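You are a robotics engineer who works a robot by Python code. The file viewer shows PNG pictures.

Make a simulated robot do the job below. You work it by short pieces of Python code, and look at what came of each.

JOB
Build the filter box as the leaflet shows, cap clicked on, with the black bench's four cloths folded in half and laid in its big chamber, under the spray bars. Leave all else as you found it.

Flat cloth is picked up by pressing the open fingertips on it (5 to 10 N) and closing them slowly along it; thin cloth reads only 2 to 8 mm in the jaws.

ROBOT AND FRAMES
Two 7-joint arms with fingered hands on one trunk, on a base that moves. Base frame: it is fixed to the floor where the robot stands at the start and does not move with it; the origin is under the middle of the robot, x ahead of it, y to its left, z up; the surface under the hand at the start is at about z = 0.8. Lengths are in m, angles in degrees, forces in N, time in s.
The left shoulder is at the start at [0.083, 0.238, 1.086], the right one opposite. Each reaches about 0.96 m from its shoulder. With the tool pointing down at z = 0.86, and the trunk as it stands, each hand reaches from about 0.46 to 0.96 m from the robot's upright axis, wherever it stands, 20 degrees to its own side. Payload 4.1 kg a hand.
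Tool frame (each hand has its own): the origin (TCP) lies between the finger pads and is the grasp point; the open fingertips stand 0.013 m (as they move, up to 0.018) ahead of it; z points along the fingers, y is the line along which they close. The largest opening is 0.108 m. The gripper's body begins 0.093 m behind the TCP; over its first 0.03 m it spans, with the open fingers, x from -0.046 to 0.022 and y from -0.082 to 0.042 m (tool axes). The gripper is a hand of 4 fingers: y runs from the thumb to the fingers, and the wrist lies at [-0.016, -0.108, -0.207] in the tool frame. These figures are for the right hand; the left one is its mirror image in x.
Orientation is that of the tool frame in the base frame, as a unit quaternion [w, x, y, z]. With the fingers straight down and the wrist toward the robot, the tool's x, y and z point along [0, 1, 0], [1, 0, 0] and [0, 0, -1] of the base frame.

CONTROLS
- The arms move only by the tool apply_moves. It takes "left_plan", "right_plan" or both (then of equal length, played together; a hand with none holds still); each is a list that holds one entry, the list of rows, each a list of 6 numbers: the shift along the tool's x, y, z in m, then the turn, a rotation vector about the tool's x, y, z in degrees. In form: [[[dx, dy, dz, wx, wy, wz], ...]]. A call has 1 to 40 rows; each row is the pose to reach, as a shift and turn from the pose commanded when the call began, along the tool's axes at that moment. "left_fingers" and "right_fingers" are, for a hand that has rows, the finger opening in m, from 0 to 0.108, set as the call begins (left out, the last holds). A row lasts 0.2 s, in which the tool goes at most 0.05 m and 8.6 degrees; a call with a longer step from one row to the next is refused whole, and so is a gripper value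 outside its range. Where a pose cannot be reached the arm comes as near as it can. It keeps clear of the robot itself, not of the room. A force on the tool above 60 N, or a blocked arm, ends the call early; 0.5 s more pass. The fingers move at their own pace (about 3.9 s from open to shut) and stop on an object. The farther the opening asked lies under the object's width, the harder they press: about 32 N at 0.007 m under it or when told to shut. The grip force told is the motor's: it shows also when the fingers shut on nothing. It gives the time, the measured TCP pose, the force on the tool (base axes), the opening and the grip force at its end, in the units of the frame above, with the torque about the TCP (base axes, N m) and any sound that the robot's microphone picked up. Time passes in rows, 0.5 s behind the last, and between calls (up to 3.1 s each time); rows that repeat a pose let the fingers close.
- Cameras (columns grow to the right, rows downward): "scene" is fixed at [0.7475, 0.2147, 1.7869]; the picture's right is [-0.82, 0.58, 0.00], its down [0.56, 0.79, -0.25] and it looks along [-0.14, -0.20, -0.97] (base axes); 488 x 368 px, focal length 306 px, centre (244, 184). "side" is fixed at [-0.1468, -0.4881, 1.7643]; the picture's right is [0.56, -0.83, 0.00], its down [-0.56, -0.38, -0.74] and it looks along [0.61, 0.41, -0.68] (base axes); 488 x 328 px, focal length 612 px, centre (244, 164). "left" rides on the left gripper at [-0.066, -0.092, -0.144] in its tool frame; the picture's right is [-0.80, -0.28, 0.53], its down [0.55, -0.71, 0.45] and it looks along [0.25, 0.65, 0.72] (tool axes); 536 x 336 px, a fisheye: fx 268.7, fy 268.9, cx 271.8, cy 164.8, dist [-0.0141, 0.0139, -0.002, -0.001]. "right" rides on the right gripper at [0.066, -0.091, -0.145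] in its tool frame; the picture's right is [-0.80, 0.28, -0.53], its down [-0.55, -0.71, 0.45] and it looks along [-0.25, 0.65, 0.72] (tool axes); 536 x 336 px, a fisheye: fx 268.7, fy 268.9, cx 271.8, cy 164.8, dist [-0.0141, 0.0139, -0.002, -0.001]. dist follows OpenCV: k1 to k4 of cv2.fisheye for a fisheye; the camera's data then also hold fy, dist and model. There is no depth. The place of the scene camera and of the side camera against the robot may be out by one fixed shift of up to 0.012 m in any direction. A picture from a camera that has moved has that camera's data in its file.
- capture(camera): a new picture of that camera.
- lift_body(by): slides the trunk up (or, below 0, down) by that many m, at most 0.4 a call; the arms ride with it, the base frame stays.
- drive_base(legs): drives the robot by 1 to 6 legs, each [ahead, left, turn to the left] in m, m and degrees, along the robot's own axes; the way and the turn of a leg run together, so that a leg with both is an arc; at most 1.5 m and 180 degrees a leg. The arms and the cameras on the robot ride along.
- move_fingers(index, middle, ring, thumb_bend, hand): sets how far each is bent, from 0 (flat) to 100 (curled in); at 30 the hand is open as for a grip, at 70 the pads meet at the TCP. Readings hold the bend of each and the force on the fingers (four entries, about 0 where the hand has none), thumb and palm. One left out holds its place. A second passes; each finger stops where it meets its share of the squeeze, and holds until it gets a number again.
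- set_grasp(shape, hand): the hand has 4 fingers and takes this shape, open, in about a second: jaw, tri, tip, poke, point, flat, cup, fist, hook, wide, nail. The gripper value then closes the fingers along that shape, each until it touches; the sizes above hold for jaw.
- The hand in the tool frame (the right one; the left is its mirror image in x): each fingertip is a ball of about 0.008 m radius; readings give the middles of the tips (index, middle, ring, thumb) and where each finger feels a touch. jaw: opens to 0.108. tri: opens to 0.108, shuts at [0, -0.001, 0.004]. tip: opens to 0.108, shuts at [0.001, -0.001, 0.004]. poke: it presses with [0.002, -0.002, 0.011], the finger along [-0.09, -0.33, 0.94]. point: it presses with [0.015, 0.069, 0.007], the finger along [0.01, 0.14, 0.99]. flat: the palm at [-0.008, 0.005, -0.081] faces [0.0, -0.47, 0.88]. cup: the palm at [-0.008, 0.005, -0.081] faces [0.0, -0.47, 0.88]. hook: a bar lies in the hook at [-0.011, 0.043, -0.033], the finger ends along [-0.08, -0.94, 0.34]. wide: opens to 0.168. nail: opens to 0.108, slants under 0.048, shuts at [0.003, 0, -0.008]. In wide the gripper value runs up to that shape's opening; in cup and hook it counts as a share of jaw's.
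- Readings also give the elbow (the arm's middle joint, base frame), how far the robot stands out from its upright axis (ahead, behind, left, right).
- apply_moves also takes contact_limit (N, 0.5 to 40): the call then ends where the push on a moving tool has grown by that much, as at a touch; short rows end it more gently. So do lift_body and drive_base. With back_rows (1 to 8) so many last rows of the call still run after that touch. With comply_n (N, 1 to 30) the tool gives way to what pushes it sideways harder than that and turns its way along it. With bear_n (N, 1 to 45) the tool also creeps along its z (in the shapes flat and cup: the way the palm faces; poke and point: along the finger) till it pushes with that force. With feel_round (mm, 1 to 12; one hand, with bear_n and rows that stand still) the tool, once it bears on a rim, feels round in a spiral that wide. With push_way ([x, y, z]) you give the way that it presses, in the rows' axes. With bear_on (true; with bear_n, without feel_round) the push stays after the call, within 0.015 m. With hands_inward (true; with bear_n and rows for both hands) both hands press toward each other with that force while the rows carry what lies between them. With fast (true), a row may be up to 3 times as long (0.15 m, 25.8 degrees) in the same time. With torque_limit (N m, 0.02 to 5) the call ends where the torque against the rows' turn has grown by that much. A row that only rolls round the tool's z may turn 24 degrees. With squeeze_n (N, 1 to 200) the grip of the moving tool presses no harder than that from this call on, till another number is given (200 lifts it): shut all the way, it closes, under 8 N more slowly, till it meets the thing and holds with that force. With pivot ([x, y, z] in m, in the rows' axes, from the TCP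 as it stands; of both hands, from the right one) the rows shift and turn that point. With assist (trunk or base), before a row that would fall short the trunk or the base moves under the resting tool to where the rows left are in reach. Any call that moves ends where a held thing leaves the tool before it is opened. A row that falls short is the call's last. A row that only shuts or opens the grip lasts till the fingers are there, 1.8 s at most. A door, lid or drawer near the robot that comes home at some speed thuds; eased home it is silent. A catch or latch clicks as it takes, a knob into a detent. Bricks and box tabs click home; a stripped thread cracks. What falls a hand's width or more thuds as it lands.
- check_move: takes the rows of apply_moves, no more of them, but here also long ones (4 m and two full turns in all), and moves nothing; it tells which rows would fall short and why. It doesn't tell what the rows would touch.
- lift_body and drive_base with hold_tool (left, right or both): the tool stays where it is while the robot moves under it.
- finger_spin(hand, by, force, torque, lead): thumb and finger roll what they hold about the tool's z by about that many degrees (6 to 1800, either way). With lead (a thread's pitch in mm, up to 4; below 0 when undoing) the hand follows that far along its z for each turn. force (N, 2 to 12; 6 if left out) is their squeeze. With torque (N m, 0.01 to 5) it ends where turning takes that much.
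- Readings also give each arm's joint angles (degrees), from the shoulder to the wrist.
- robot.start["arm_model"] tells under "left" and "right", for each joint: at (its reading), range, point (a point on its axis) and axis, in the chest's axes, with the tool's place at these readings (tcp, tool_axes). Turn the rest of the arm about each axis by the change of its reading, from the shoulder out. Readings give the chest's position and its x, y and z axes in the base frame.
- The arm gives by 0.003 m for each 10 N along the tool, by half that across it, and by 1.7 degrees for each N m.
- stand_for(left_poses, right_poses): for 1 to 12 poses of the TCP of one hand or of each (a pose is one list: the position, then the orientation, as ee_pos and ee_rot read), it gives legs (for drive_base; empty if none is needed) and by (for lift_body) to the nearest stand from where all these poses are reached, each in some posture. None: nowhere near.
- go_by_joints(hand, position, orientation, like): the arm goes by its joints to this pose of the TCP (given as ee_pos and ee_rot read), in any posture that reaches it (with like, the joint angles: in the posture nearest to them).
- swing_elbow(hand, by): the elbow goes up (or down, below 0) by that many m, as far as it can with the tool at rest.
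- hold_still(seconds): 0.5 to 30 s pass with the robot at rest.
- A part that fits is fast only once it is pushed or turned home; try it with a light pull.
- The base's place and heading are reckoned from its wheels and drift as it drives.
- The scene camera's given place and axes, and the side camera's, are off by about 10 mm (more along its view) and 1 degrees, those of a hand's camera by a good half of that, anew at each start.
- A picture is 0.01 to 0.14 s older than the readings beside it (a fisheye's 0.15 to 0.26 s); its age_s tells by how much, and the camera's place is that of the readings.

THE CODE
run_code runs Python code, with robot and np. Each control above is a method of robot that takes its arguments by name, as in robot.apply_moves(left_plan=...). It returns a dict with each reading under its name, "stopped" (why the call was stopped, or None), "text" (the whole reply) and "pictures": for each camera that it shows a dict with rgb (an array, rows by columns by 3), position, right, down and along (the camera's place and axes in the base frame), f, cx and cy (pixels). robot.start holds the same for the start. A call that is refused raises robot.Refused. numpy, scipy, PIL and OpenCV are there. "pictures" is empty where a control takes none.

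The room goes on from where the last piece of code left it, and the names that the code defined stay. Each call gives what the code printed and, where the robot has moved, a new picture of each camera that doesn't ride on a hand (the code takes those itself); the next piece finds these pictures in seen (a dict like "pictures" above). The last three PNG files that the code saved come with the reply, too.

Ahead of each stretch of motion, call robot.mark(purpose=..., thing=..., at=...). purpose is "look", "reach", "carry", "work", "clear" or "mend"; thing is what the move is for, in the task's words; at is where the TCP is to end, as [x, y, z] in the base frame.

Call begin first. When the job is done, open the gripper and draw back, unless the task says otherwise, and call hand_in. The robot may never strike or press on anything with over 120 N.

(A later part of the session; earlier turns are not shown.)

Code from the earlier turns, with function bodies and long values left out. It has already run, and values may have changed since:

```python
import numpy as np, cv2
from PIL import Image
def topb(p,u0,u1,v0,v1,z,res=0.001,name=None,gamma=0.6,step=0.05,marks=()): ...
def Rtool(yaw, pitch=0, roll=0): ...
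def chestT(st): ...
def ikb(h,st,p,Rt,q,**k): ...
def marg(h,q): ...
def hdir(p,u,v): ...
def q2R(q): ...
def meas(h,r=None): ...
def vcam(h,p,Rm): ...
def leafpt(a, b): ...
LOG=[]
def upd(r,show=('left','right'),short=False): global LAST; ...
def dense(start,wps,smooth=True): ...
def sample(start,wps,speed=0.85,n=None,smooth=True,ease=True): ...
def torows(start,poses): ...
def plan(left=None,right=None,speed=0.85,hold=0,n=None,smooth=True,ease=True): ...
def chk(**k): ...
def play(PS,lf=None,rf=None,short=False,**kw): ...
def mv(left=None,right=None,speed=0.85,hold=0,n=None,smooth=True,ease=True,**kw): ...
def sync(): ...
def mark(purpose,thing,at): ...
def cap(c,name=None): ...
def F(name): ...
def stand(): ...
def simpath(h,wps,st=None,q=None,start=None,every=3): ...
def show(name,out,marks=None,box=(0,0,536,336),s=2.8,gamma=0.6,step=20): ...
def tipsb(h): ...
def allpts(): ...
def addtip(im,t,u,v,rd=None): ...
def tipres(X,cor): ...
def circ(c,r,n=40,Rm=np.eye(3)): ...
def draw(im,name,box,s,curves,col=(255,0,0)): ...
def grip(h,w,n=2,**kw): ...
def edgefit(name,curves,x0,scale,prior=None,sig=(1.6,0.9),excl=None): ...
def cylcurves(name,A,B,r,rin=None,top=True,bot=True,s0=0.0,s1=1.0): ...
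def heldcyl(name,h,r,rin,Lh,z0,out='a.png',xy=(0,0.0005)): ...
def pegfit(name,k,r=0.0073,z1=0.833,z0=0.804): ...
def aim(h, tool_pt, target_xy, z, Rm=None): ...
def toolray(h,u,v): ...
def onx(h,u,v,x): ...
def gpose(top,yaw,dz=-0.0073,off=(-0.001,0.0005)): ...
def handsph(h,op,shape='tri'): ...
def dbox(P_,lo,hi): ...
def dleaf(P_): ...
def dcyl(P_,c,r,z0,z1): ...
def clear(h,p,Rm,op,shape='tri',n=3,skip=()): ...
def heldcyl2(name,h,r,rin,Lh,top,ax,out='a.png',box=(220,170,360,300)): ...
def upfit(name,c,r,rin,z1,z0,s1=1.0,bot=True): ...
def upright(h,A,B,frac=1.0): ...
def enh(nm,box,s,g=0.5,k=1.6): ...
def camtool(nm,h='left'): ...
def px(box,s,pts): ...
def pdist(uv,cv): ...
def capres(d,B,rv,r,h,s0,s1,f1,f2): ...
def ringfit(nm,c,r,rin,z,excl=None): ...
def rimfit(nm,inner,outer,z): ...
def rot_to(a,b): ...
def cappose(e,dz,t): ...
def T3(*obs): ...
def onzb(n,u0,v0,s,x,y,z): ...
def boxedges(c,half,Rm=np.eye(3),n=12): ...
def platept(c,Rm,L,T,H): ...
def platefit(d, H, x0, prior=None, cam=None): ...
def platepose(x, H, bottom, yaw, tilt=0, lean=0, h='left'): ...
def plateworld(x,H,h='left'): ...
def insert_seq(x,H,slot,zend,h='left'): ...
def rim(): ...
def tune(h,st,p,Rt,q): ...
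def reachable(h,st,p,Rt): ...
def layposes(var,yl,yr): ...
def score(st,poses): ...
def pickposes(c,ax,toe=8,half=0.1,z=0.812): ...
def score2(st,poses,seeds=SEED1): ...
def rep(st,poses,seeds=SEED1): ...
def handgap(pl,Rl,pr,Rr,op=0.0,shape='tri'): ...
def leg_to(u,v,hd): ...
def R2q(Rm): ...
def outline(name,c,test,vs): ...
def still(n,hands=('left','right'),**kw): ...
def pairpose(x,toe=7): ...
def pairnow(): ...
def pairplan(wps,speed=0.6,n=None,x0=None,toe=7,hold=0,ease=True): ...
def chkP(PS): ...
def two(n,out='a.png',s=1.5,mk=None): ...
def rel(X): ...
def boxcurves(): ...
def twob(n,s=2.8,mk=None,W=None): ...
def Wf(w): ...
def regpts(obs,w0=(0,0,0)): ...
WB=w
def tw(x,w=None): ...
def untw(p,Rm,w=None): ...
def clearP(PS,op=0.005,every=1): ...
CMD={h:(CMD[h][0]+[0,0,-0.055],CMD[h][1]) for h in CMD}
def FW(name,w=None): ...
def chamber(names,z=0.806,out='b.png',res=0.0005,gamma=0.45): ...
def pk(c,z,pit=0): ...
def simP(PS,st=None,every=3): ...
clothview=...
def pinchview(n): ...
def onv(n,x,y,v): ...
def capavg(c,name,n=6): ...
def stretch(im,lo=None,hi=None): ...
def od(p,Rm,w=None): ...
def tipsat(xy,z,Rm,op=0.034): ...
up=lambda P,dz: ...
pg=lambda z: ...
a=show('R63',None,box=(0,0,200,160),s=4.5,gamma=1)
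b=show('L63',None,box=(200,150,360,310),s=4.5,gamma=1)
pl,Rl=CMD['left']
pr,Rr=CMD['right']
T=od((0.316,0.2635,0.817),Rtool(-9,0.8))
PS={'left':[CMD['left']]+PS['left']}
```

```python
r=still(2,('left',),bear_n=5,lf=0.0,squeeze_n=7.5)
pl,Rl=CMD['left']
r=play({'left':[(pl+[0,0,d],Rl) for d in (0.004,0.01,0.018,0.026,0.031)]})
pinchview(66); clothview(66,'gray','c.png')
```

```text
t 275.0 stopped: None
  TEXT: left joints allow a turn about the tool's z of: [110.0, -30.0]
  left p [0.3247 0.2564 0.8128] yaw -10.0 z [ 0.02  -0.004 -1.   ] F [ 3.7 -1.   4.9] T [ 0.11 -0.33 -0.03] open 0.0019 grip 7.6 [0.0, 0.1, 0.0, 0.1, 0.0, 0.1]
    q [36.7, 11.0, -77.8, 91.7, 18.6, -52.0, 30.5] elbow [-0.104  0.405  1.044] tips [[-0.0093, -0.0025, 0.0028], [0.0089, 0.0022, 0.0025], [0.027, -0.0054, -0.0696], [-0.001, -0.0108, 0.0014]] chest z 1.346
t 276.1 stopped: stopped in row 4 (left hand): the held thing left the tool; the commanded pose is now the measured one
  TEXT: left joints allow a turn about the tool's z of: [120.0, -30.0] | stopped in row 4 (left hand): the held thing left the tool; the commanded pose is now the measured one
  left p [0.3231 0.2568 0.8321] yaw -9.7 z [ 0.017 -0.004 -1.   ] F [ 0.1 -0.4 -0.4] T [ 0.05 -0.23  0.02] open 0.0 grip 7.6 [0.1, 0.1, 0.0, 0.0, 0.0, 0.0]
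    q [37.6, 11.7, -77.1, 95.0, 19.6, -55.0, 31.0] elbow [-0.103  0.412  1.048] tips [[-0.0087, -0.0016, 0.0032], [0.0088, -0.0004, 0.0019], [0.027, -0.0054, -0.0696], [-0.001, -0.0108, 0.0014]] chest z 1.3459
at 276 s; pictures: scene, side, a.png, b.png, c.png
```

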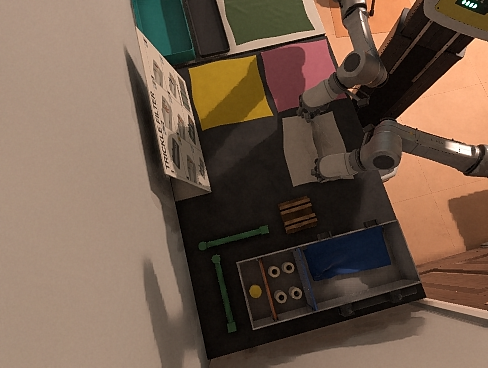

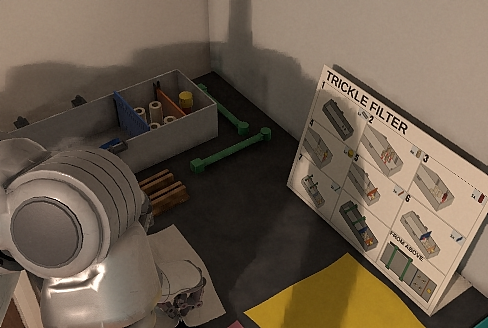

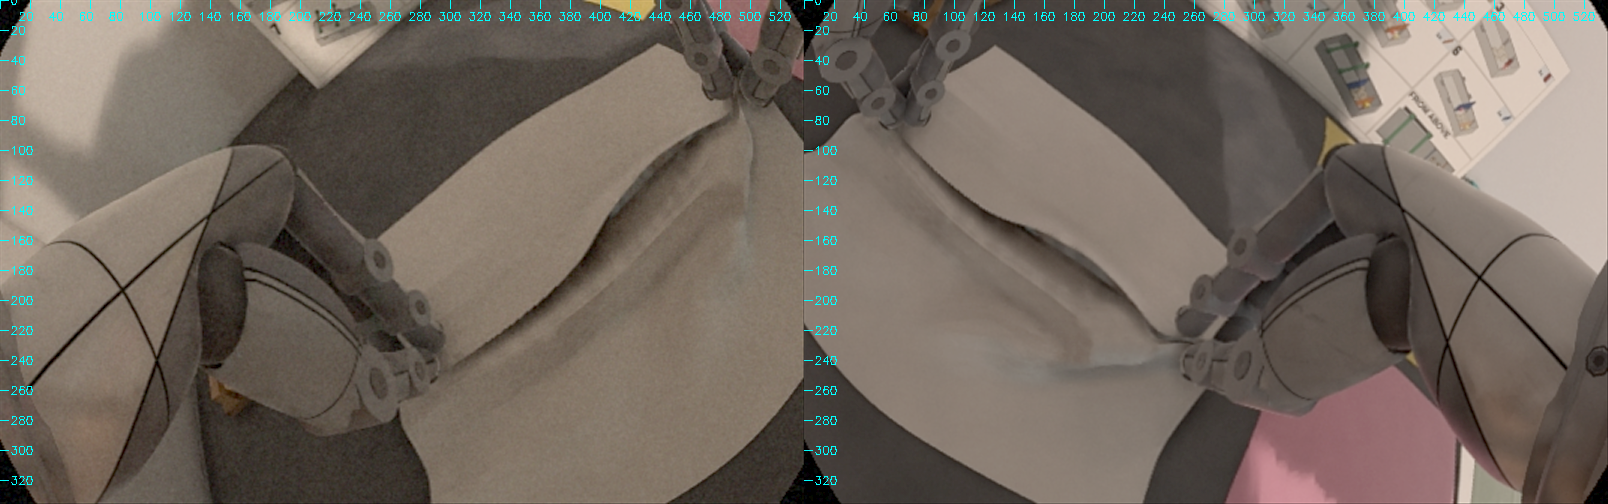

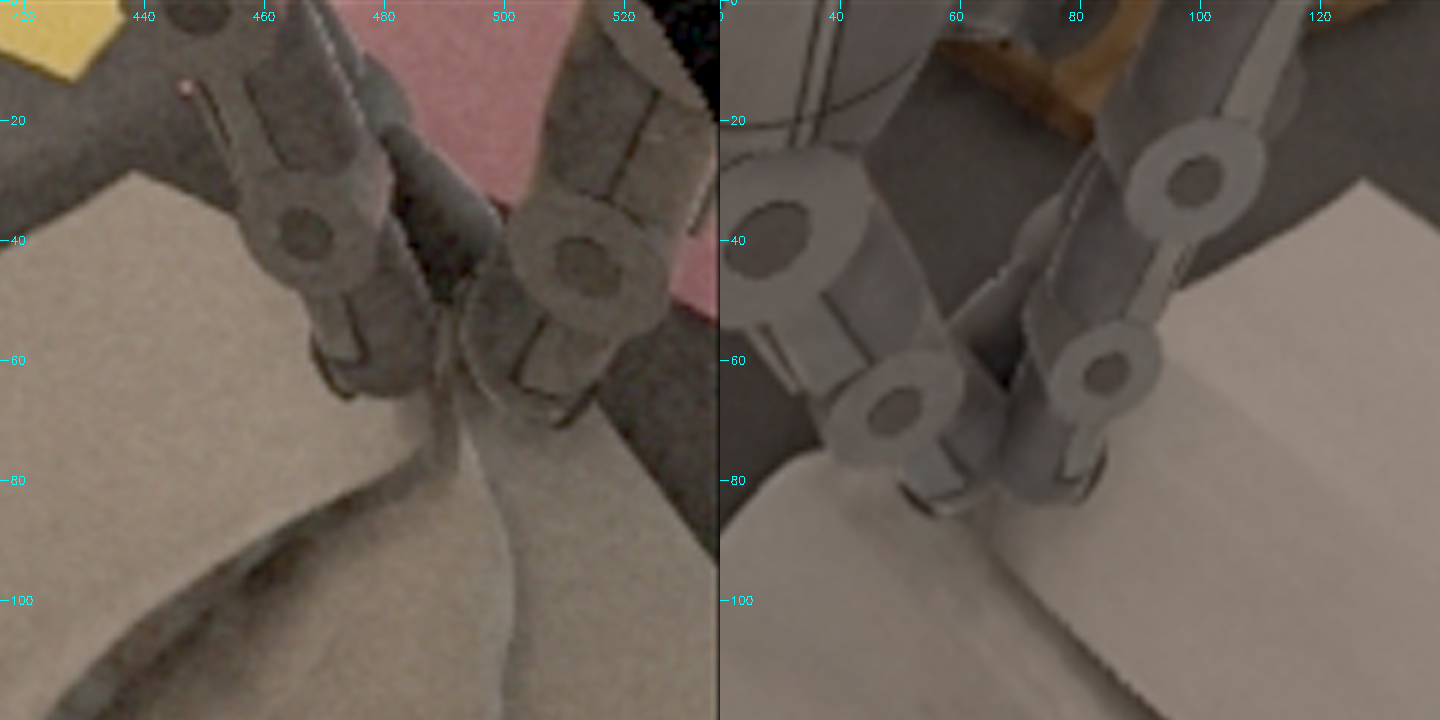

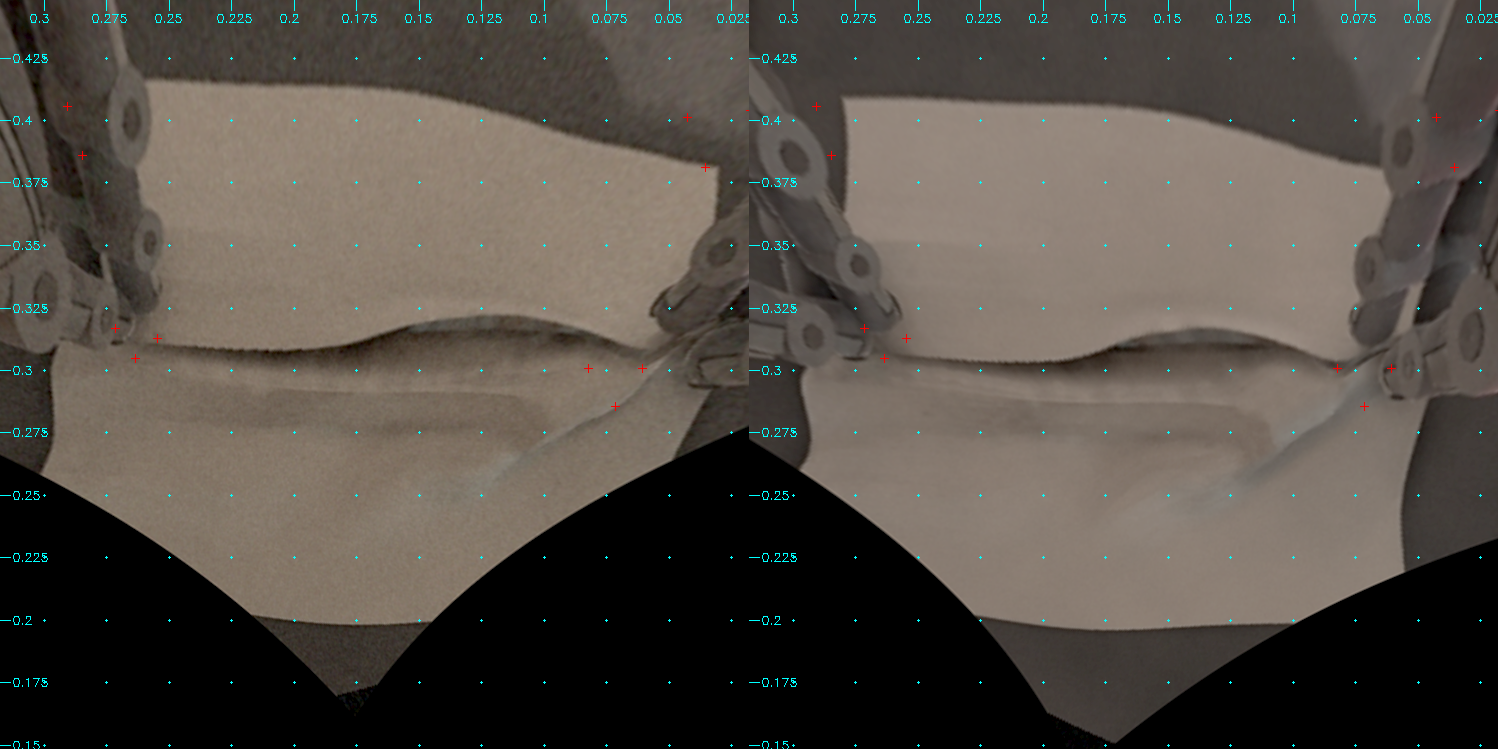

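```python
sync(); T=od((0.3085,0.2645,0.817),Rtool(-8,0.5))
mark('mend','gray cloth',T[0])
PS=plan(left=[T],n=3); PS={'left':[up(CMD['left'],0.004),up(CMD['left'],0.004)]+PS['left']}
r=play({'left':PS['left'][:1]},short=True)
r=play({'left':PS['left'][1:]},lf=0.052,short=True)
r=still(4,('left',),bear_n=6)
pinchview(67); clothview(67,'gray','c.png')
```

```text
t 276.8 stopped: None
  TEXT: left joints allow a turn about the tool's z of: [130.0, -30.0]
  left p [0.3228 0.2566 0.8364] yaw -9.7 z [ 0.015 -0.004 -1.   ] F [-0.5 -0.7 -1.1] T [ 0.1  -0.3   0.12] open 0.0 grip 0.1 [0.0, 0.0, 0.0, 0.0, 0.0, 0.1]
t 279.1 stopped: None
  TEXT: left joints allow a turn about the tool's z of: [120.0, -30.0]
  left p [0.3158 0.2582 0.817 ] yaw -8.6 z [ 0.002 -0.004 -1.   ] F [ 0.2  1.5 -0.6] T [-0.26  0.01 -0.18] open 0.0513 grip 0.0 [0.0, 0.0, 0.1, 0.0, 0.0, 0.0]
t 280.4 stopped: None
  TEXT: left joints allow a turn about the tool's z of: [120.0, -30.0]
  left p [0.3163 0.2583 0.8127] yaw -8.6 z [ 0.003 -0.003 -1.   ] F [-0.   0.9  8.1] T [ 0.07  0.1  -0.07] open 0.0528 grip 0.0 [0.0, 0.1, 0.1, 0.0, 0.0, 0.0]
    q [35.8, 11.4, -77.4, 92.8, 18.1, -54.0, 31.3] elbow [-0.11   0.404  1.041] tips [[-0.0103, 0.033, 0.0041], [0.0091, 0.0344, 0.0048], [0.0266, -0.0083, -0.0594], [0.0029, -0.0351, 0.0037]] chest z 1.346
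at 280 s; pictures: scene, side, a.png, b.png, c.png
```

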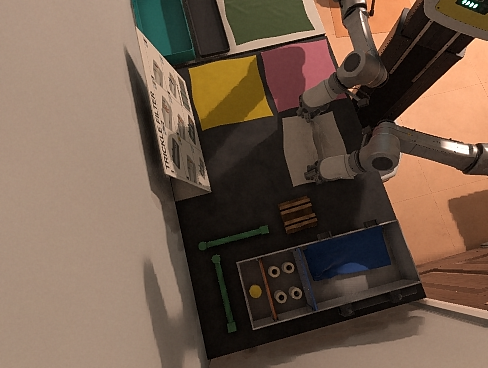

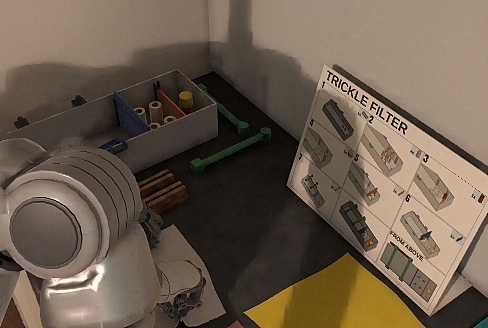

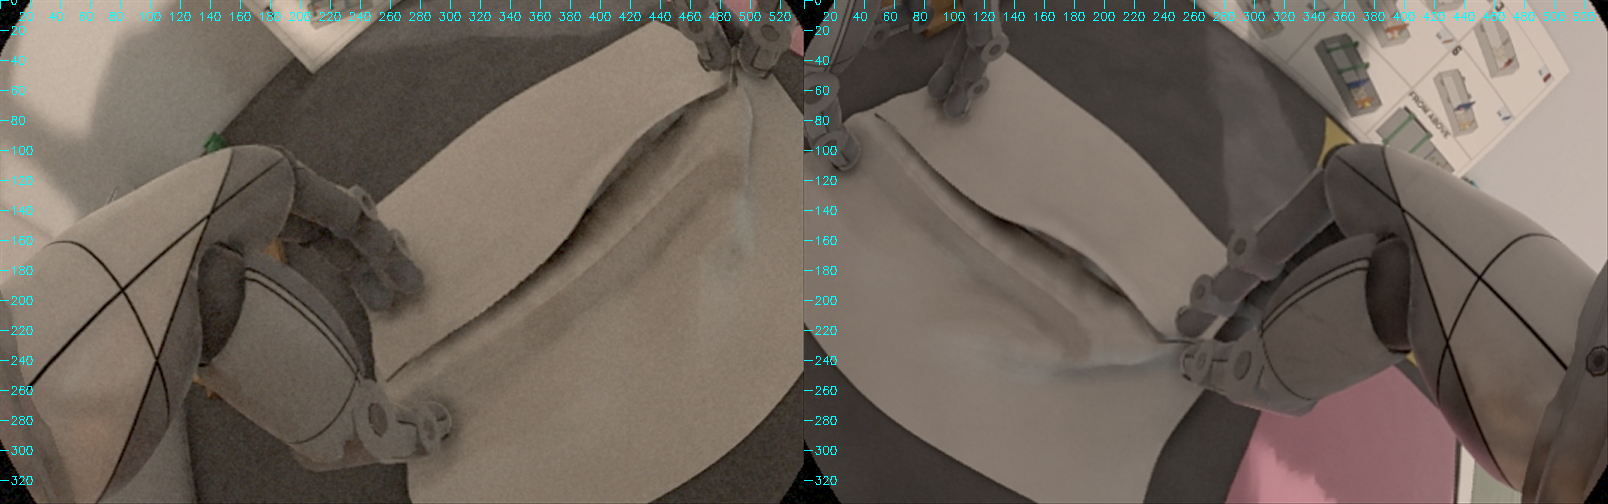

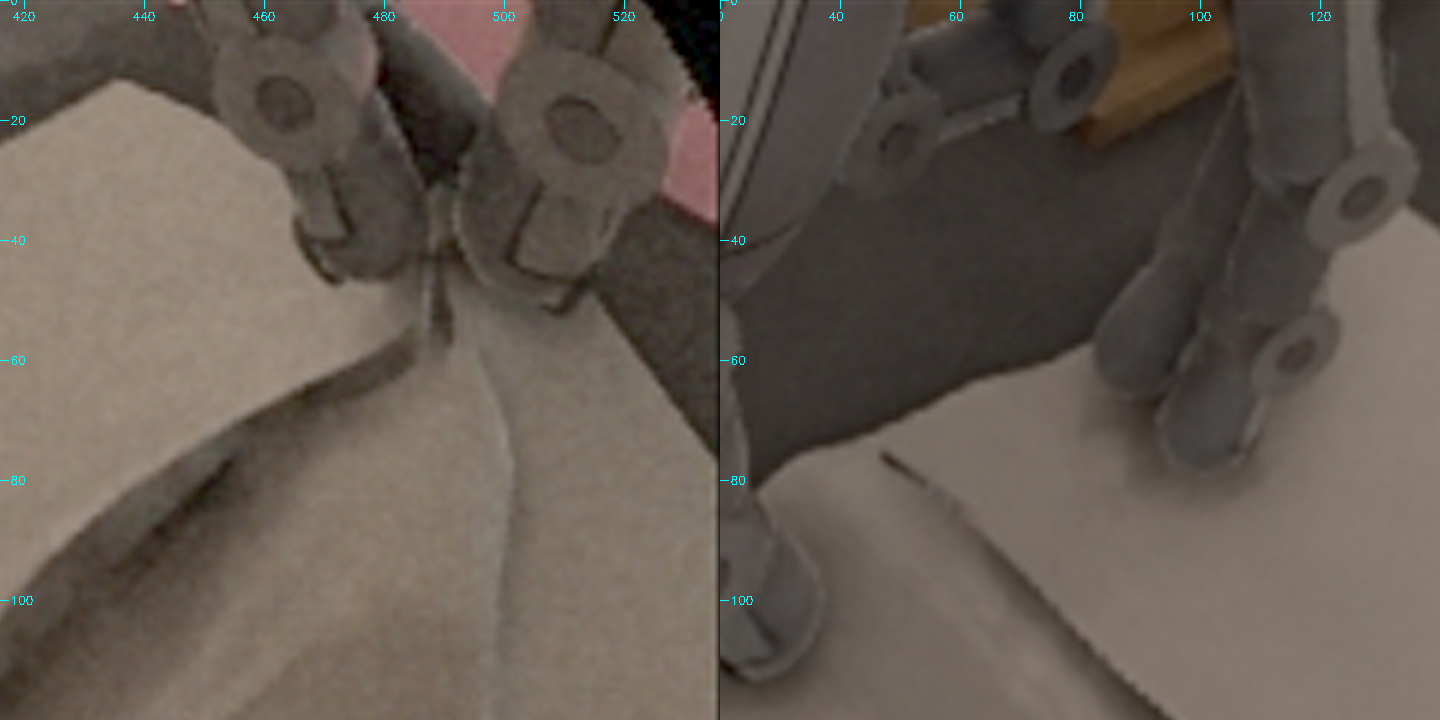

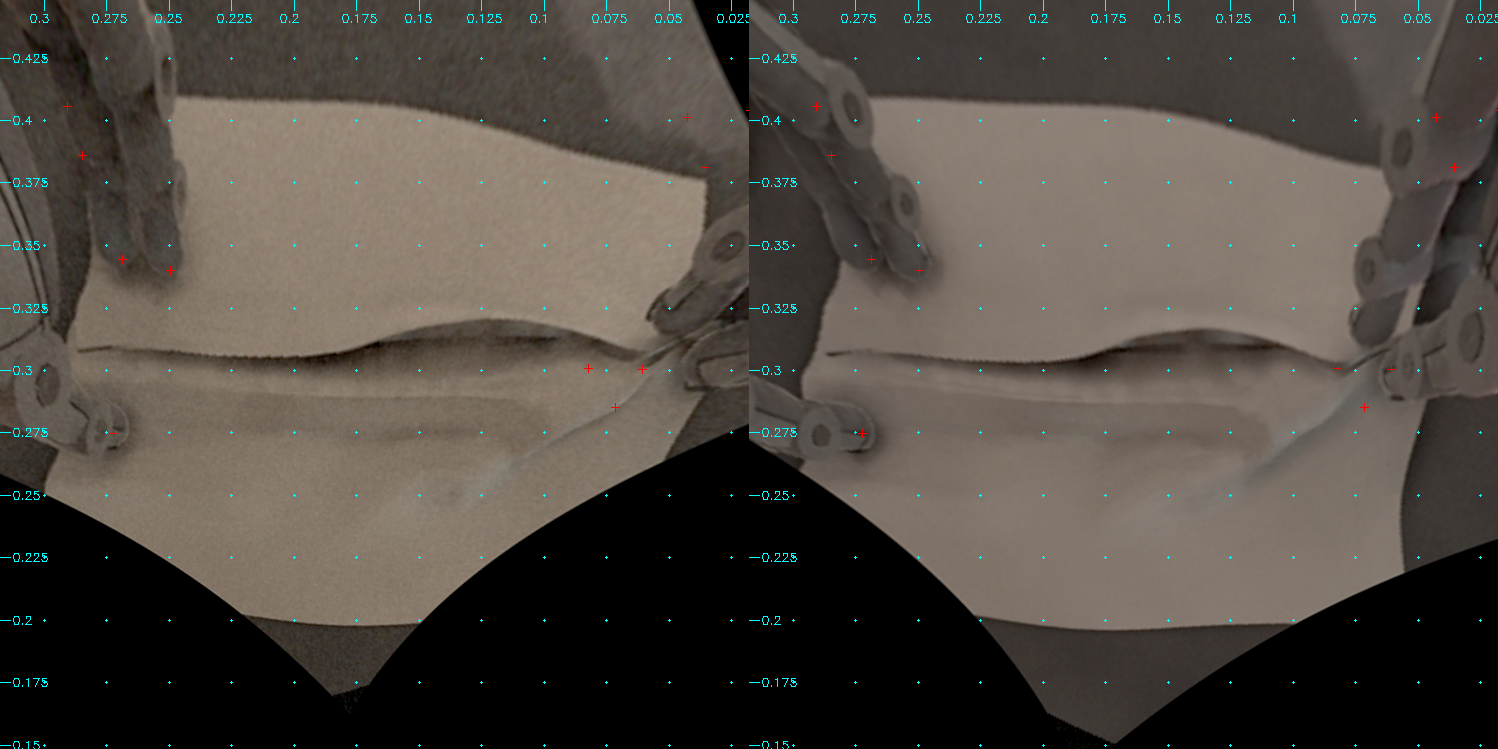

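```python
r=still(6,('left',),bear_n=6,lf=0.0,squeeze_n=7.9)
pinchview(68); clothview(68,'gray','c.png')
```

```text
t 284.1 stopped: None
  TEXT: left joints allow a turn about the tool's z of: [120.0, -30.0]
  left p [0.3179 0.2581 0.8121] yaw -8.4 z [ 0.017 -0.008 -1.   ] F [4.2 2.1 6.2] T [-0.26 -0.24 -0.06] open 0.0236 grip 8.1 [0.0, 0.0, 0.1, 0.1, 0.0, 0.0]
    q [35.4, 11.4, -77.2, 92.7, 17.5, -53.1, 31.3] elbow [-0.112  0.404  1.039] tips [[-0.0091, 0.0158, 0.0032], [0.008, 0.0233, 0.0033], [0.0271, -0.0041, -0.0712], [-0.0007, -0.0089, 0.0002]] chest z 1.346
at 284 s; pictures: scene, side, a.png, b.png, c.png
```

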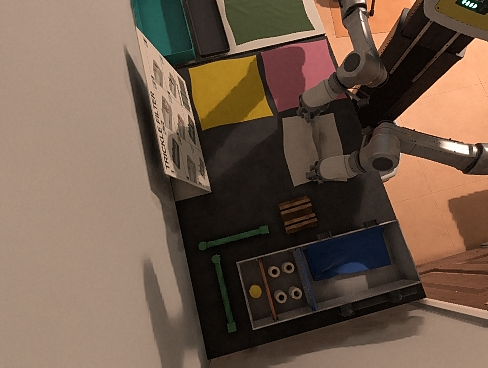

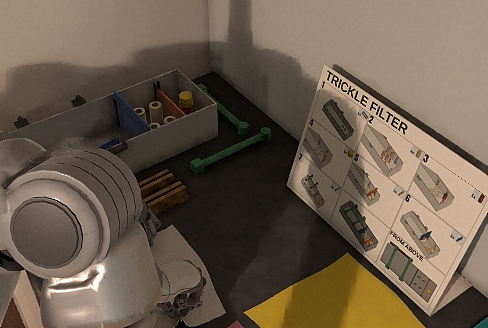

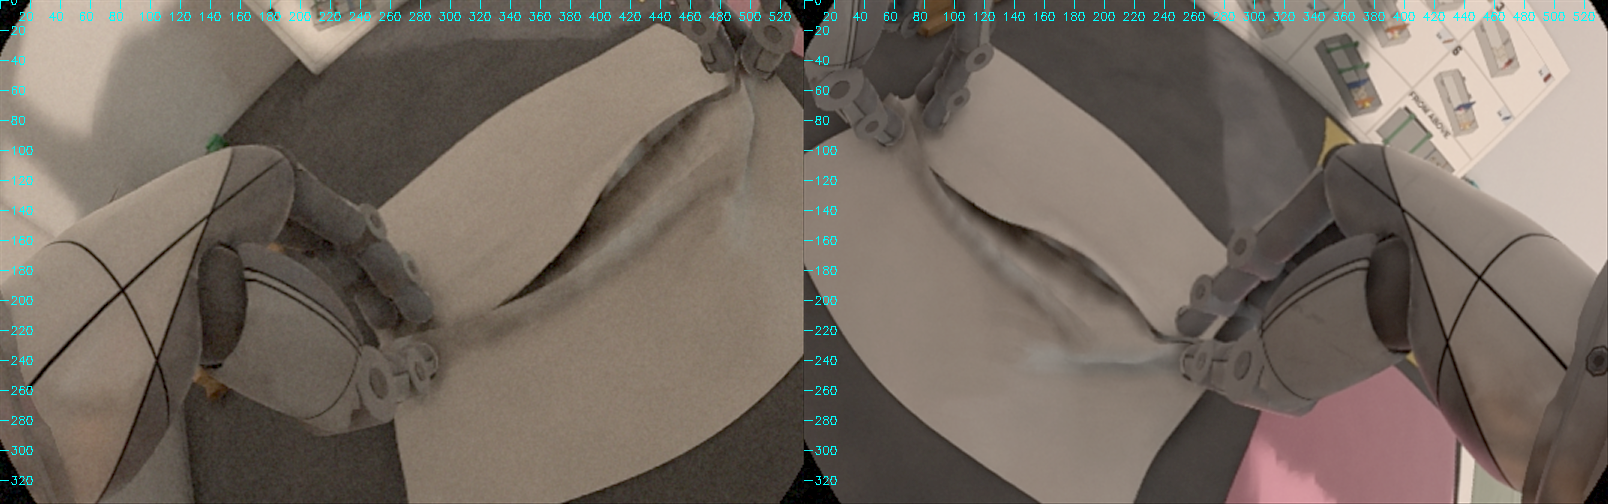

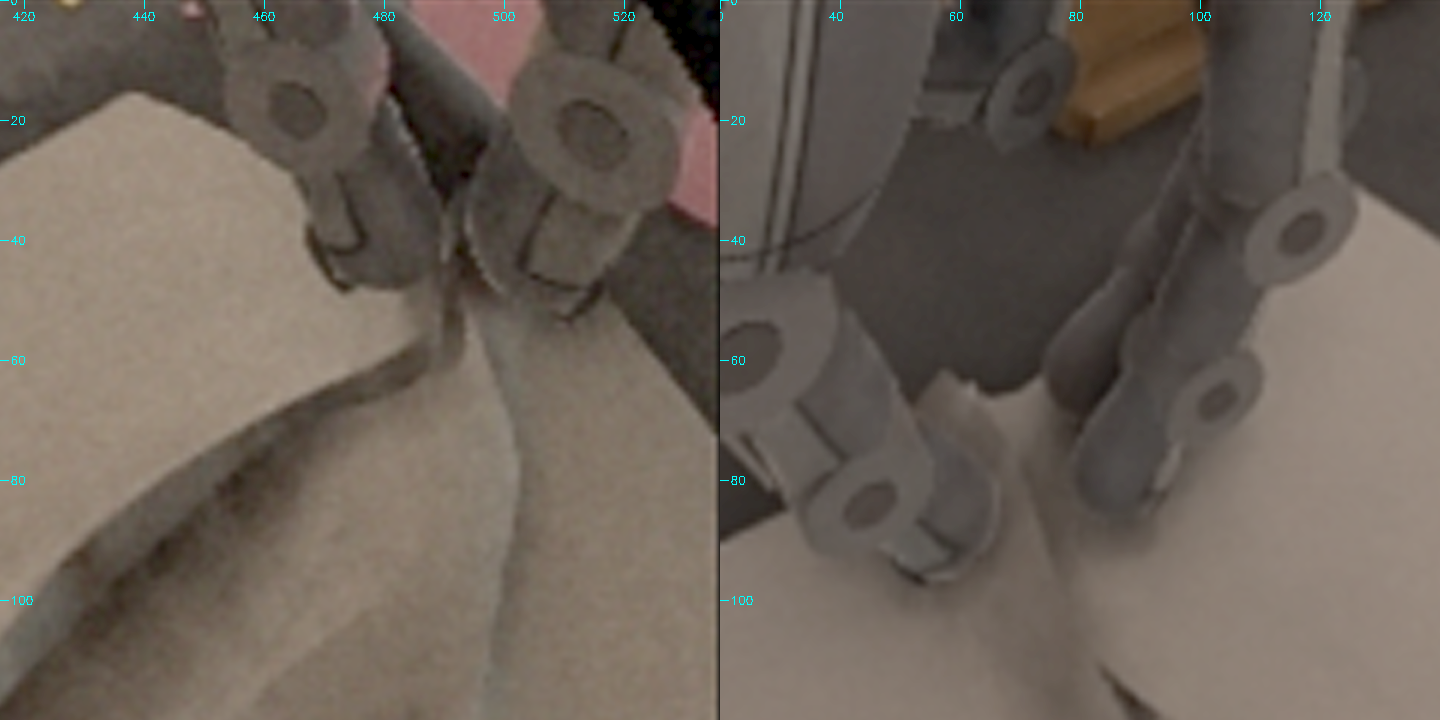

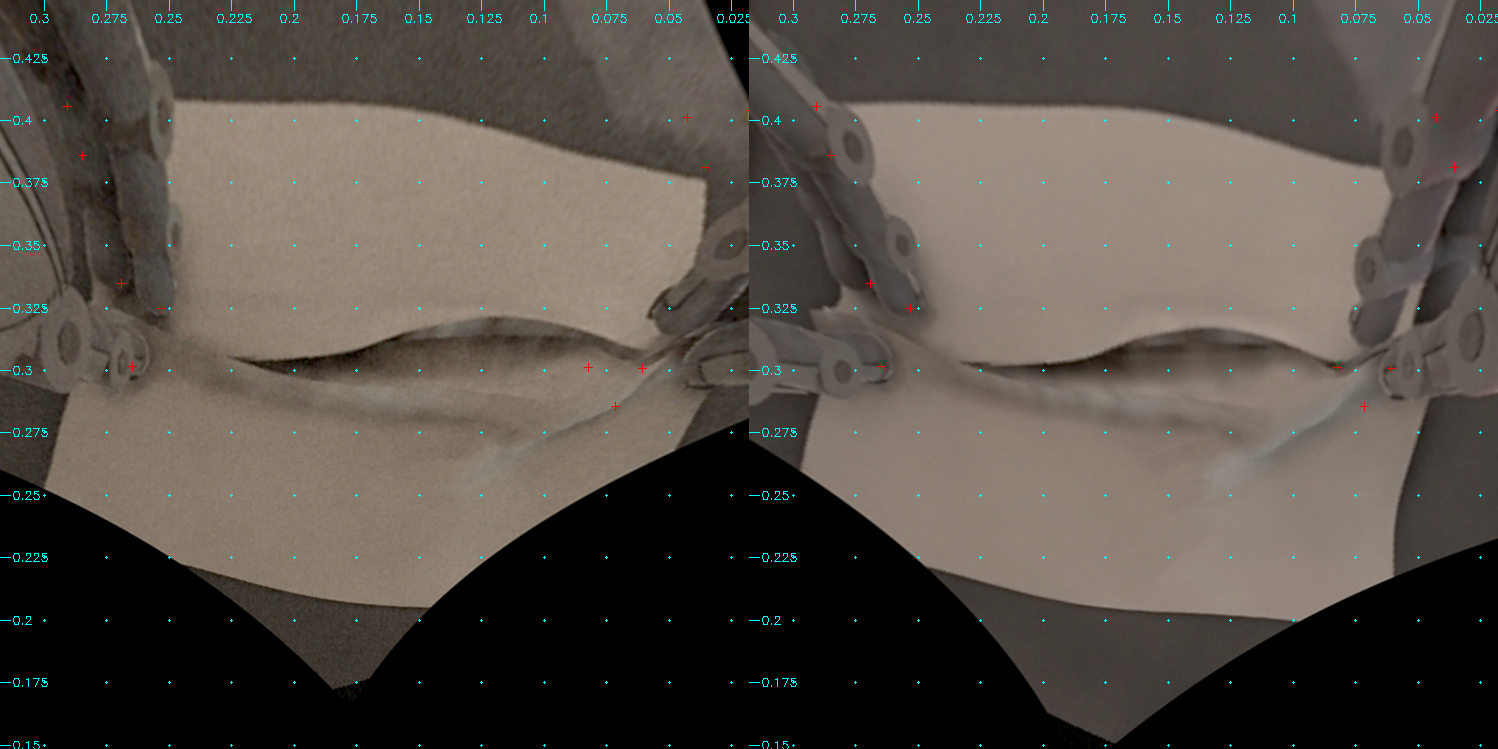

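```python
r=still(4,('left',),bear_n=3.5,lf=0.0,squeeze_n=11)
pinchview(69)
```

```text
t 285.4 stopped: None
  TEXT: left joints allow a turn about the tool's z of: [120.0, -30.0]
  left p [0.3176 0.2576 0.8133] yaw -8.5 z [ 0.015 -0.007 -1.   ] F [3.1 0.1 4.7] T [-0.28 -0.21 -0.12] open 0.0122 grip 11.0 [0.1, 0.0, 0.0, 0.0, 0.0, 0.1]
    q [35.5, 11.5, -77.2, 92.9, 17.7, -53.3, 31.3] elbow [-0.112  0.404  1.04 ] tips [[-0.0093, 0.0135, 0.0052], [0.009, 0.0159, 0.002], [0.0271, -0.0041, -0.0712], [-0.0013, -0.0032, 0.0003]] chest z 1.346
at 285 s; pictures: scene, side, a.png, b.png
```

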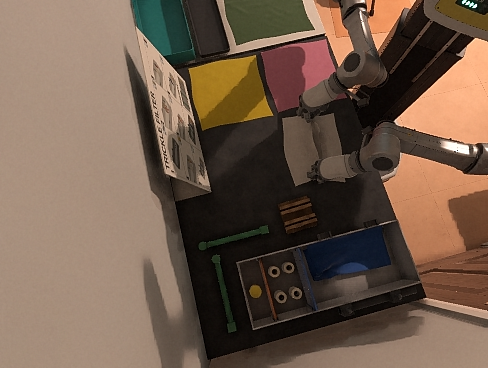

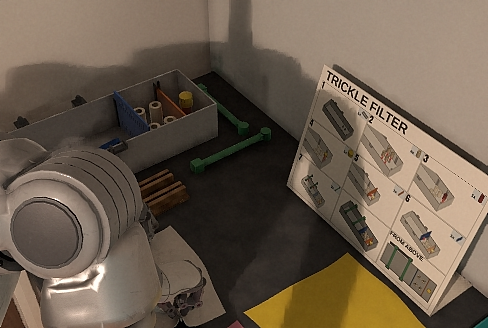

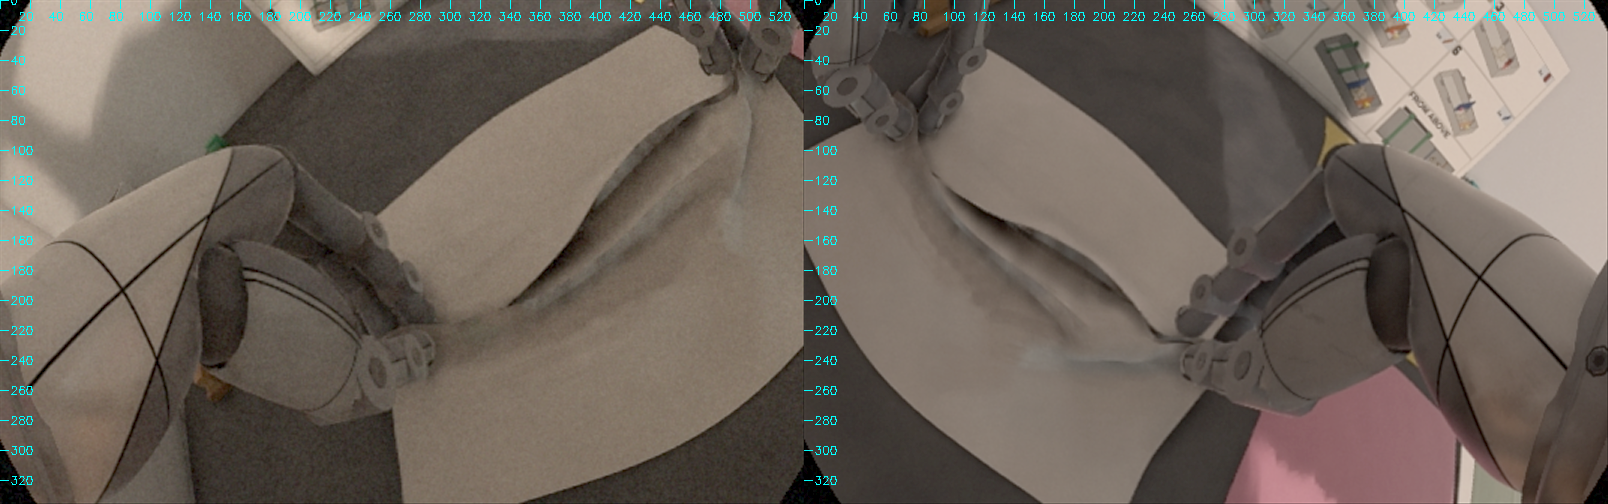

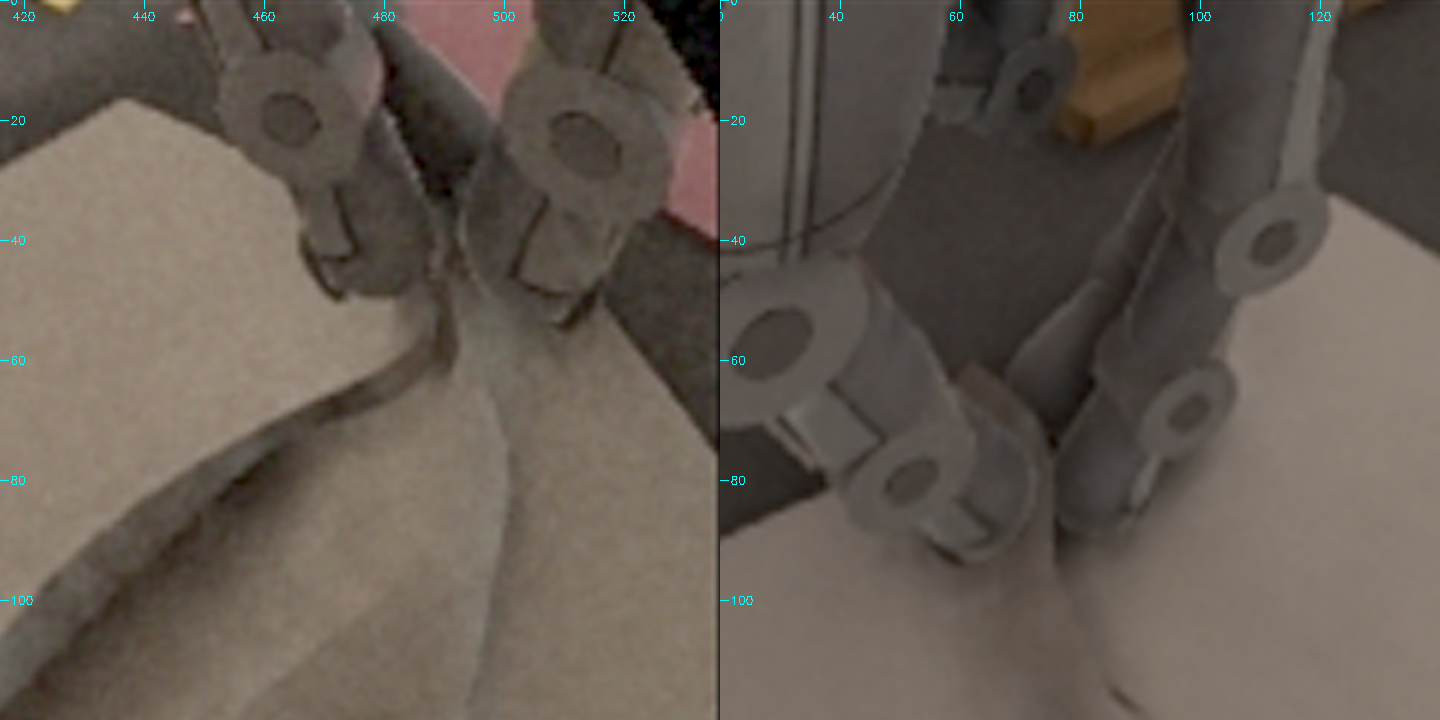

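```python
mark('carry','gray cloth',Wf(WB)([0.225,0.571,0.83]))
pl,Rl=CMD['left']
r=play({'left':[(pl+[0,0,d],Rl) for d in (0.004,0.012,0.022,0.031)]},squeeze_n=8.5)
pinchview(70); clothview(70,'gray','c.png')
```

```text
t 286.8 stopped: None
  TEXT: left joints allow a turn about the tool's z of: [130.0, -30.0]
  left p [0.3156 0.2588 0.8405] yaw -8.5 z [ 0.006 -0.005 -1.   ] F [ 0.4  0.3 -2.8] T [-0.09 -0.25 -0.12] open 0.011 grip 8.0 [0.0, 0.0, 0.0, 0.1, 0.1, 0.1]
    q [36.9, 12.4, -76.2, 97.4, 19.2, -57.8, 31.8] elbow [-0.109  0.413  1.047] tips [[-0.0091, 0.0101, 0.004], [0.0099, 0.0147, 0.002], [0.0271, -0.0041, -0.0712], [-0.0016, -0.0051, 0.0012]] chest z 1.3459
at 288 s; pictures: scene, side, a.png, b.png, c.png
```

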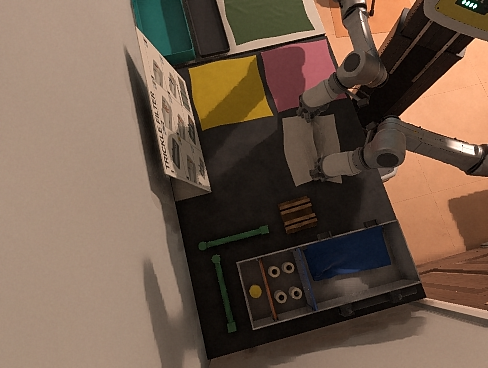

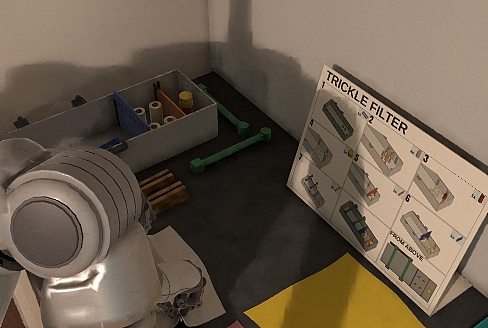

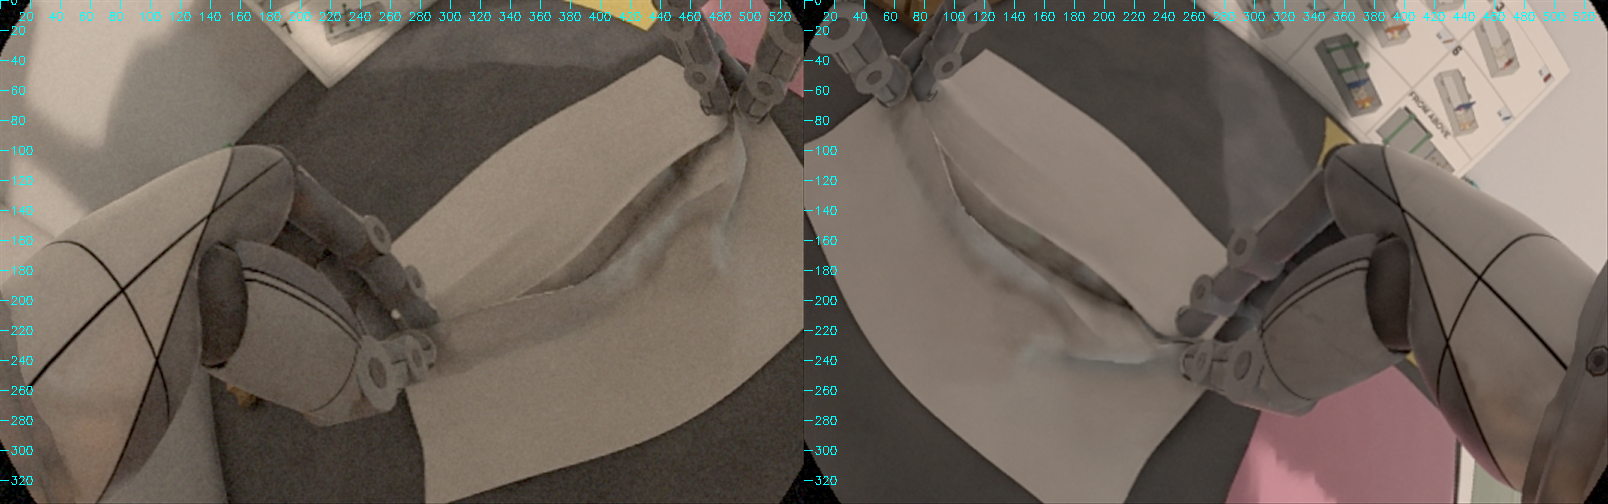

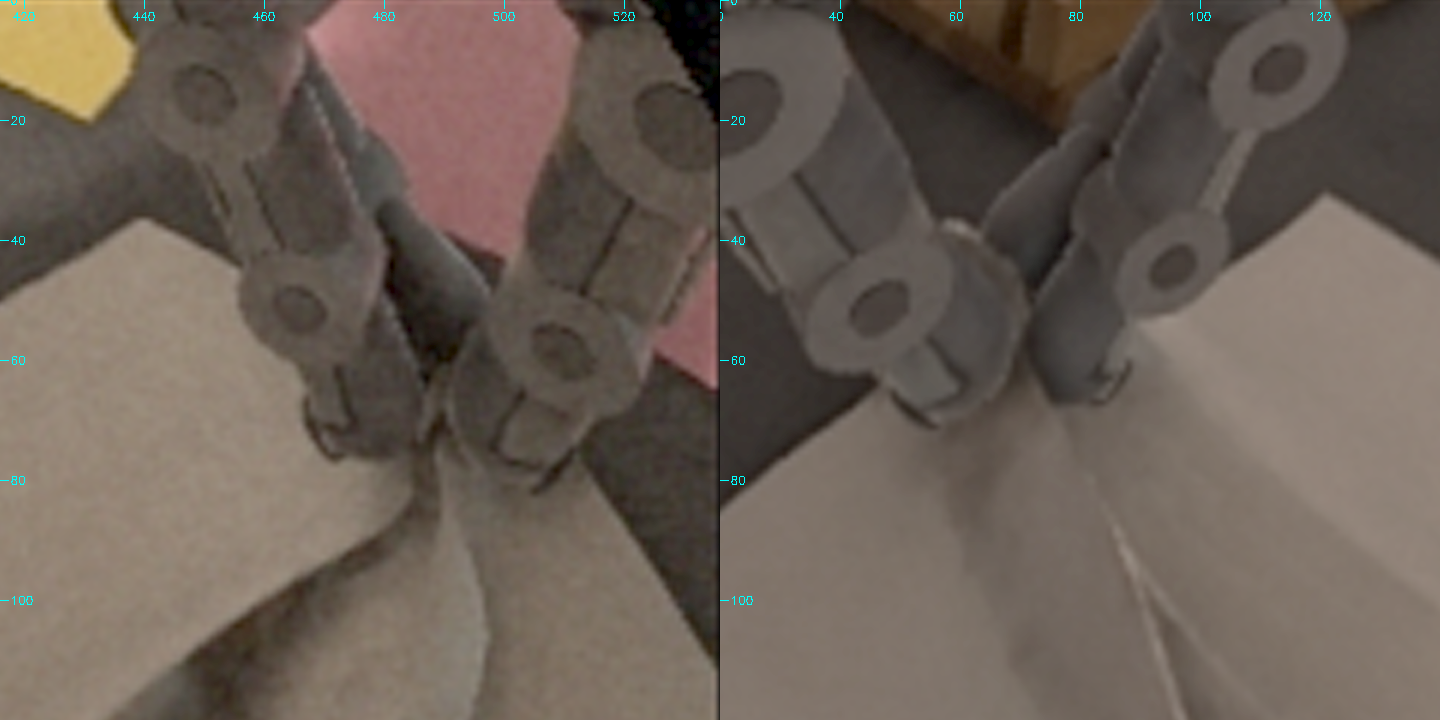

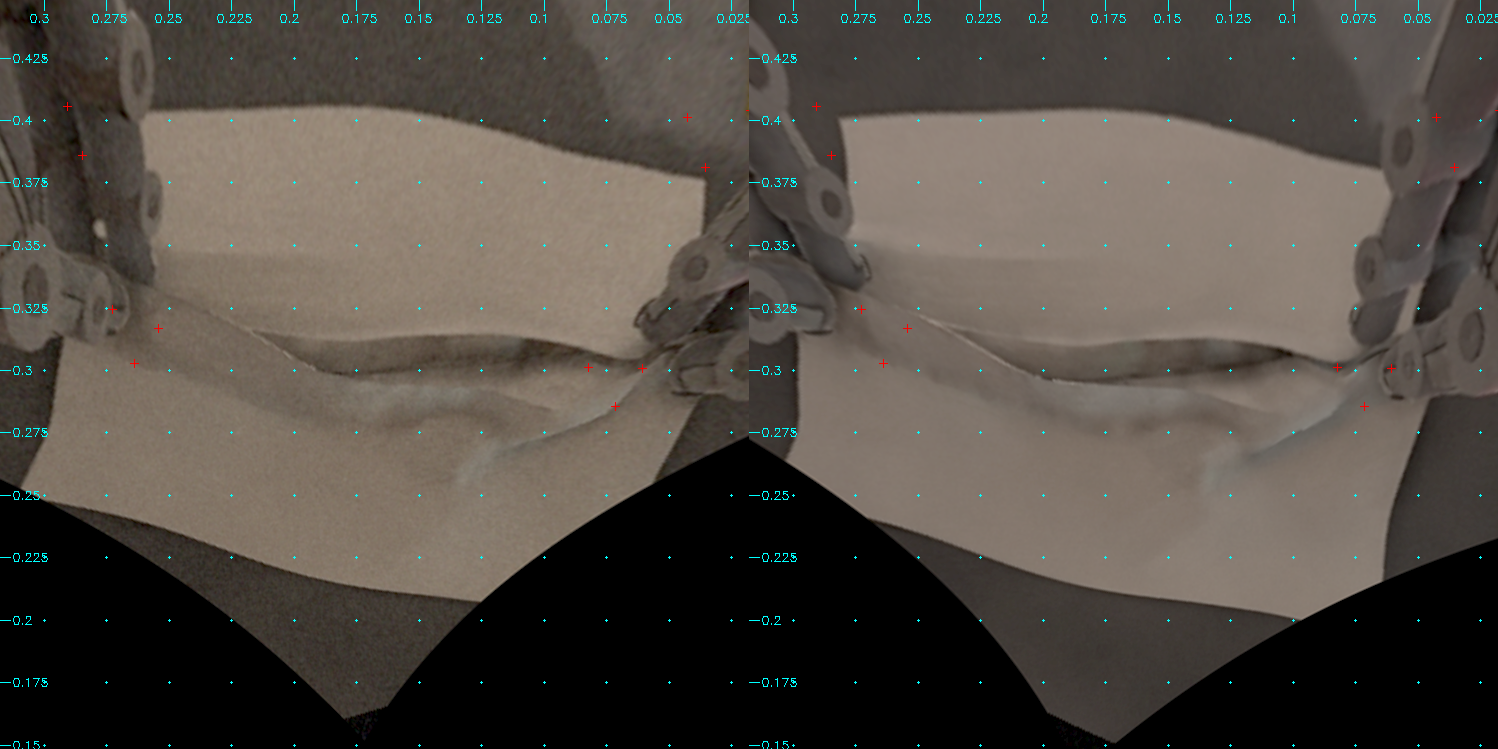

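```python
sync(); x=pairnow(); print(x)
PS1=pairplan([(x[0]+0.01,x[1]+0.01,0.90,x[3]+2,0,0.0965),(0.345,0.21,0.955,12,0,0.0965)],speed=0.5); r=chkP(PS1)
r=play(PS1); two(71); cap('scene','S71'); cap('side','D71')
show('R71','b.png',None,box=(0,0,336,336),s=3); show('L71','c.png',None,box=(200,0,536,336),s=3);
```

```text
[ 0.31015641  0.16215026  0.8405     -3.22942389 -0.23530959  0.09676758]
8 rows: every row is in reach
left 
t 294.3 stopped: None
  TEXT: left joints allow a turn about the tool's z of: [220.0, -40.0] | right joints allow a turn about the tool's z of: [30.0, -10.0]
  left p [0.3254 0.3035 0.9551] yaw 4.9 z [ 0.013  0.006 -1.   ] F [ 1.8 -0.8 -1.9] T [0.21 0.13 0.11] open 0.0049 grip 8.7 [0.0, 0.1, 0.1, 0.1, 0.0, 0.0]
    q [42.5, 13.7, -67.9, 109.0, 19.7, -76.1, 42.9] elbow [-0.09   0.441  1.076] tips [[-0.0092, 0.0088, 0.0049], [0.0102, 0.012, 0.0023], [0.0271, -0.0041, -0.0712], [-0.0017, -0.0031, 0.0016]] chest z 1.3462
  right p [0.3651 0.1162 0.9552] yaw 18.9 z [ 0.009  0.005 -1.   ] F [ 0.5 -0.5 -0.6] T [0.22 0.08 0.16] open 0.0 grip 7.4 [0.1, 0.1, 0.0, 0.1, 0.1, 0.1]
    q [-11.4, 22.2, -28.6, 142.2, -20.2, -102.9, 56.8] elbow [ 0.201 -0.217  0.989] tips [[0.0106, 0.0023, 0.0043], [-0.0094, 0.0017, 0.0033], [-0.0273, -0.0038, -0.0715], [0.0003, -0.0134, 0.0037]] chest z 1.3462
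at 297 s; pictures: scene, side, a.png, b.png, c.png
```

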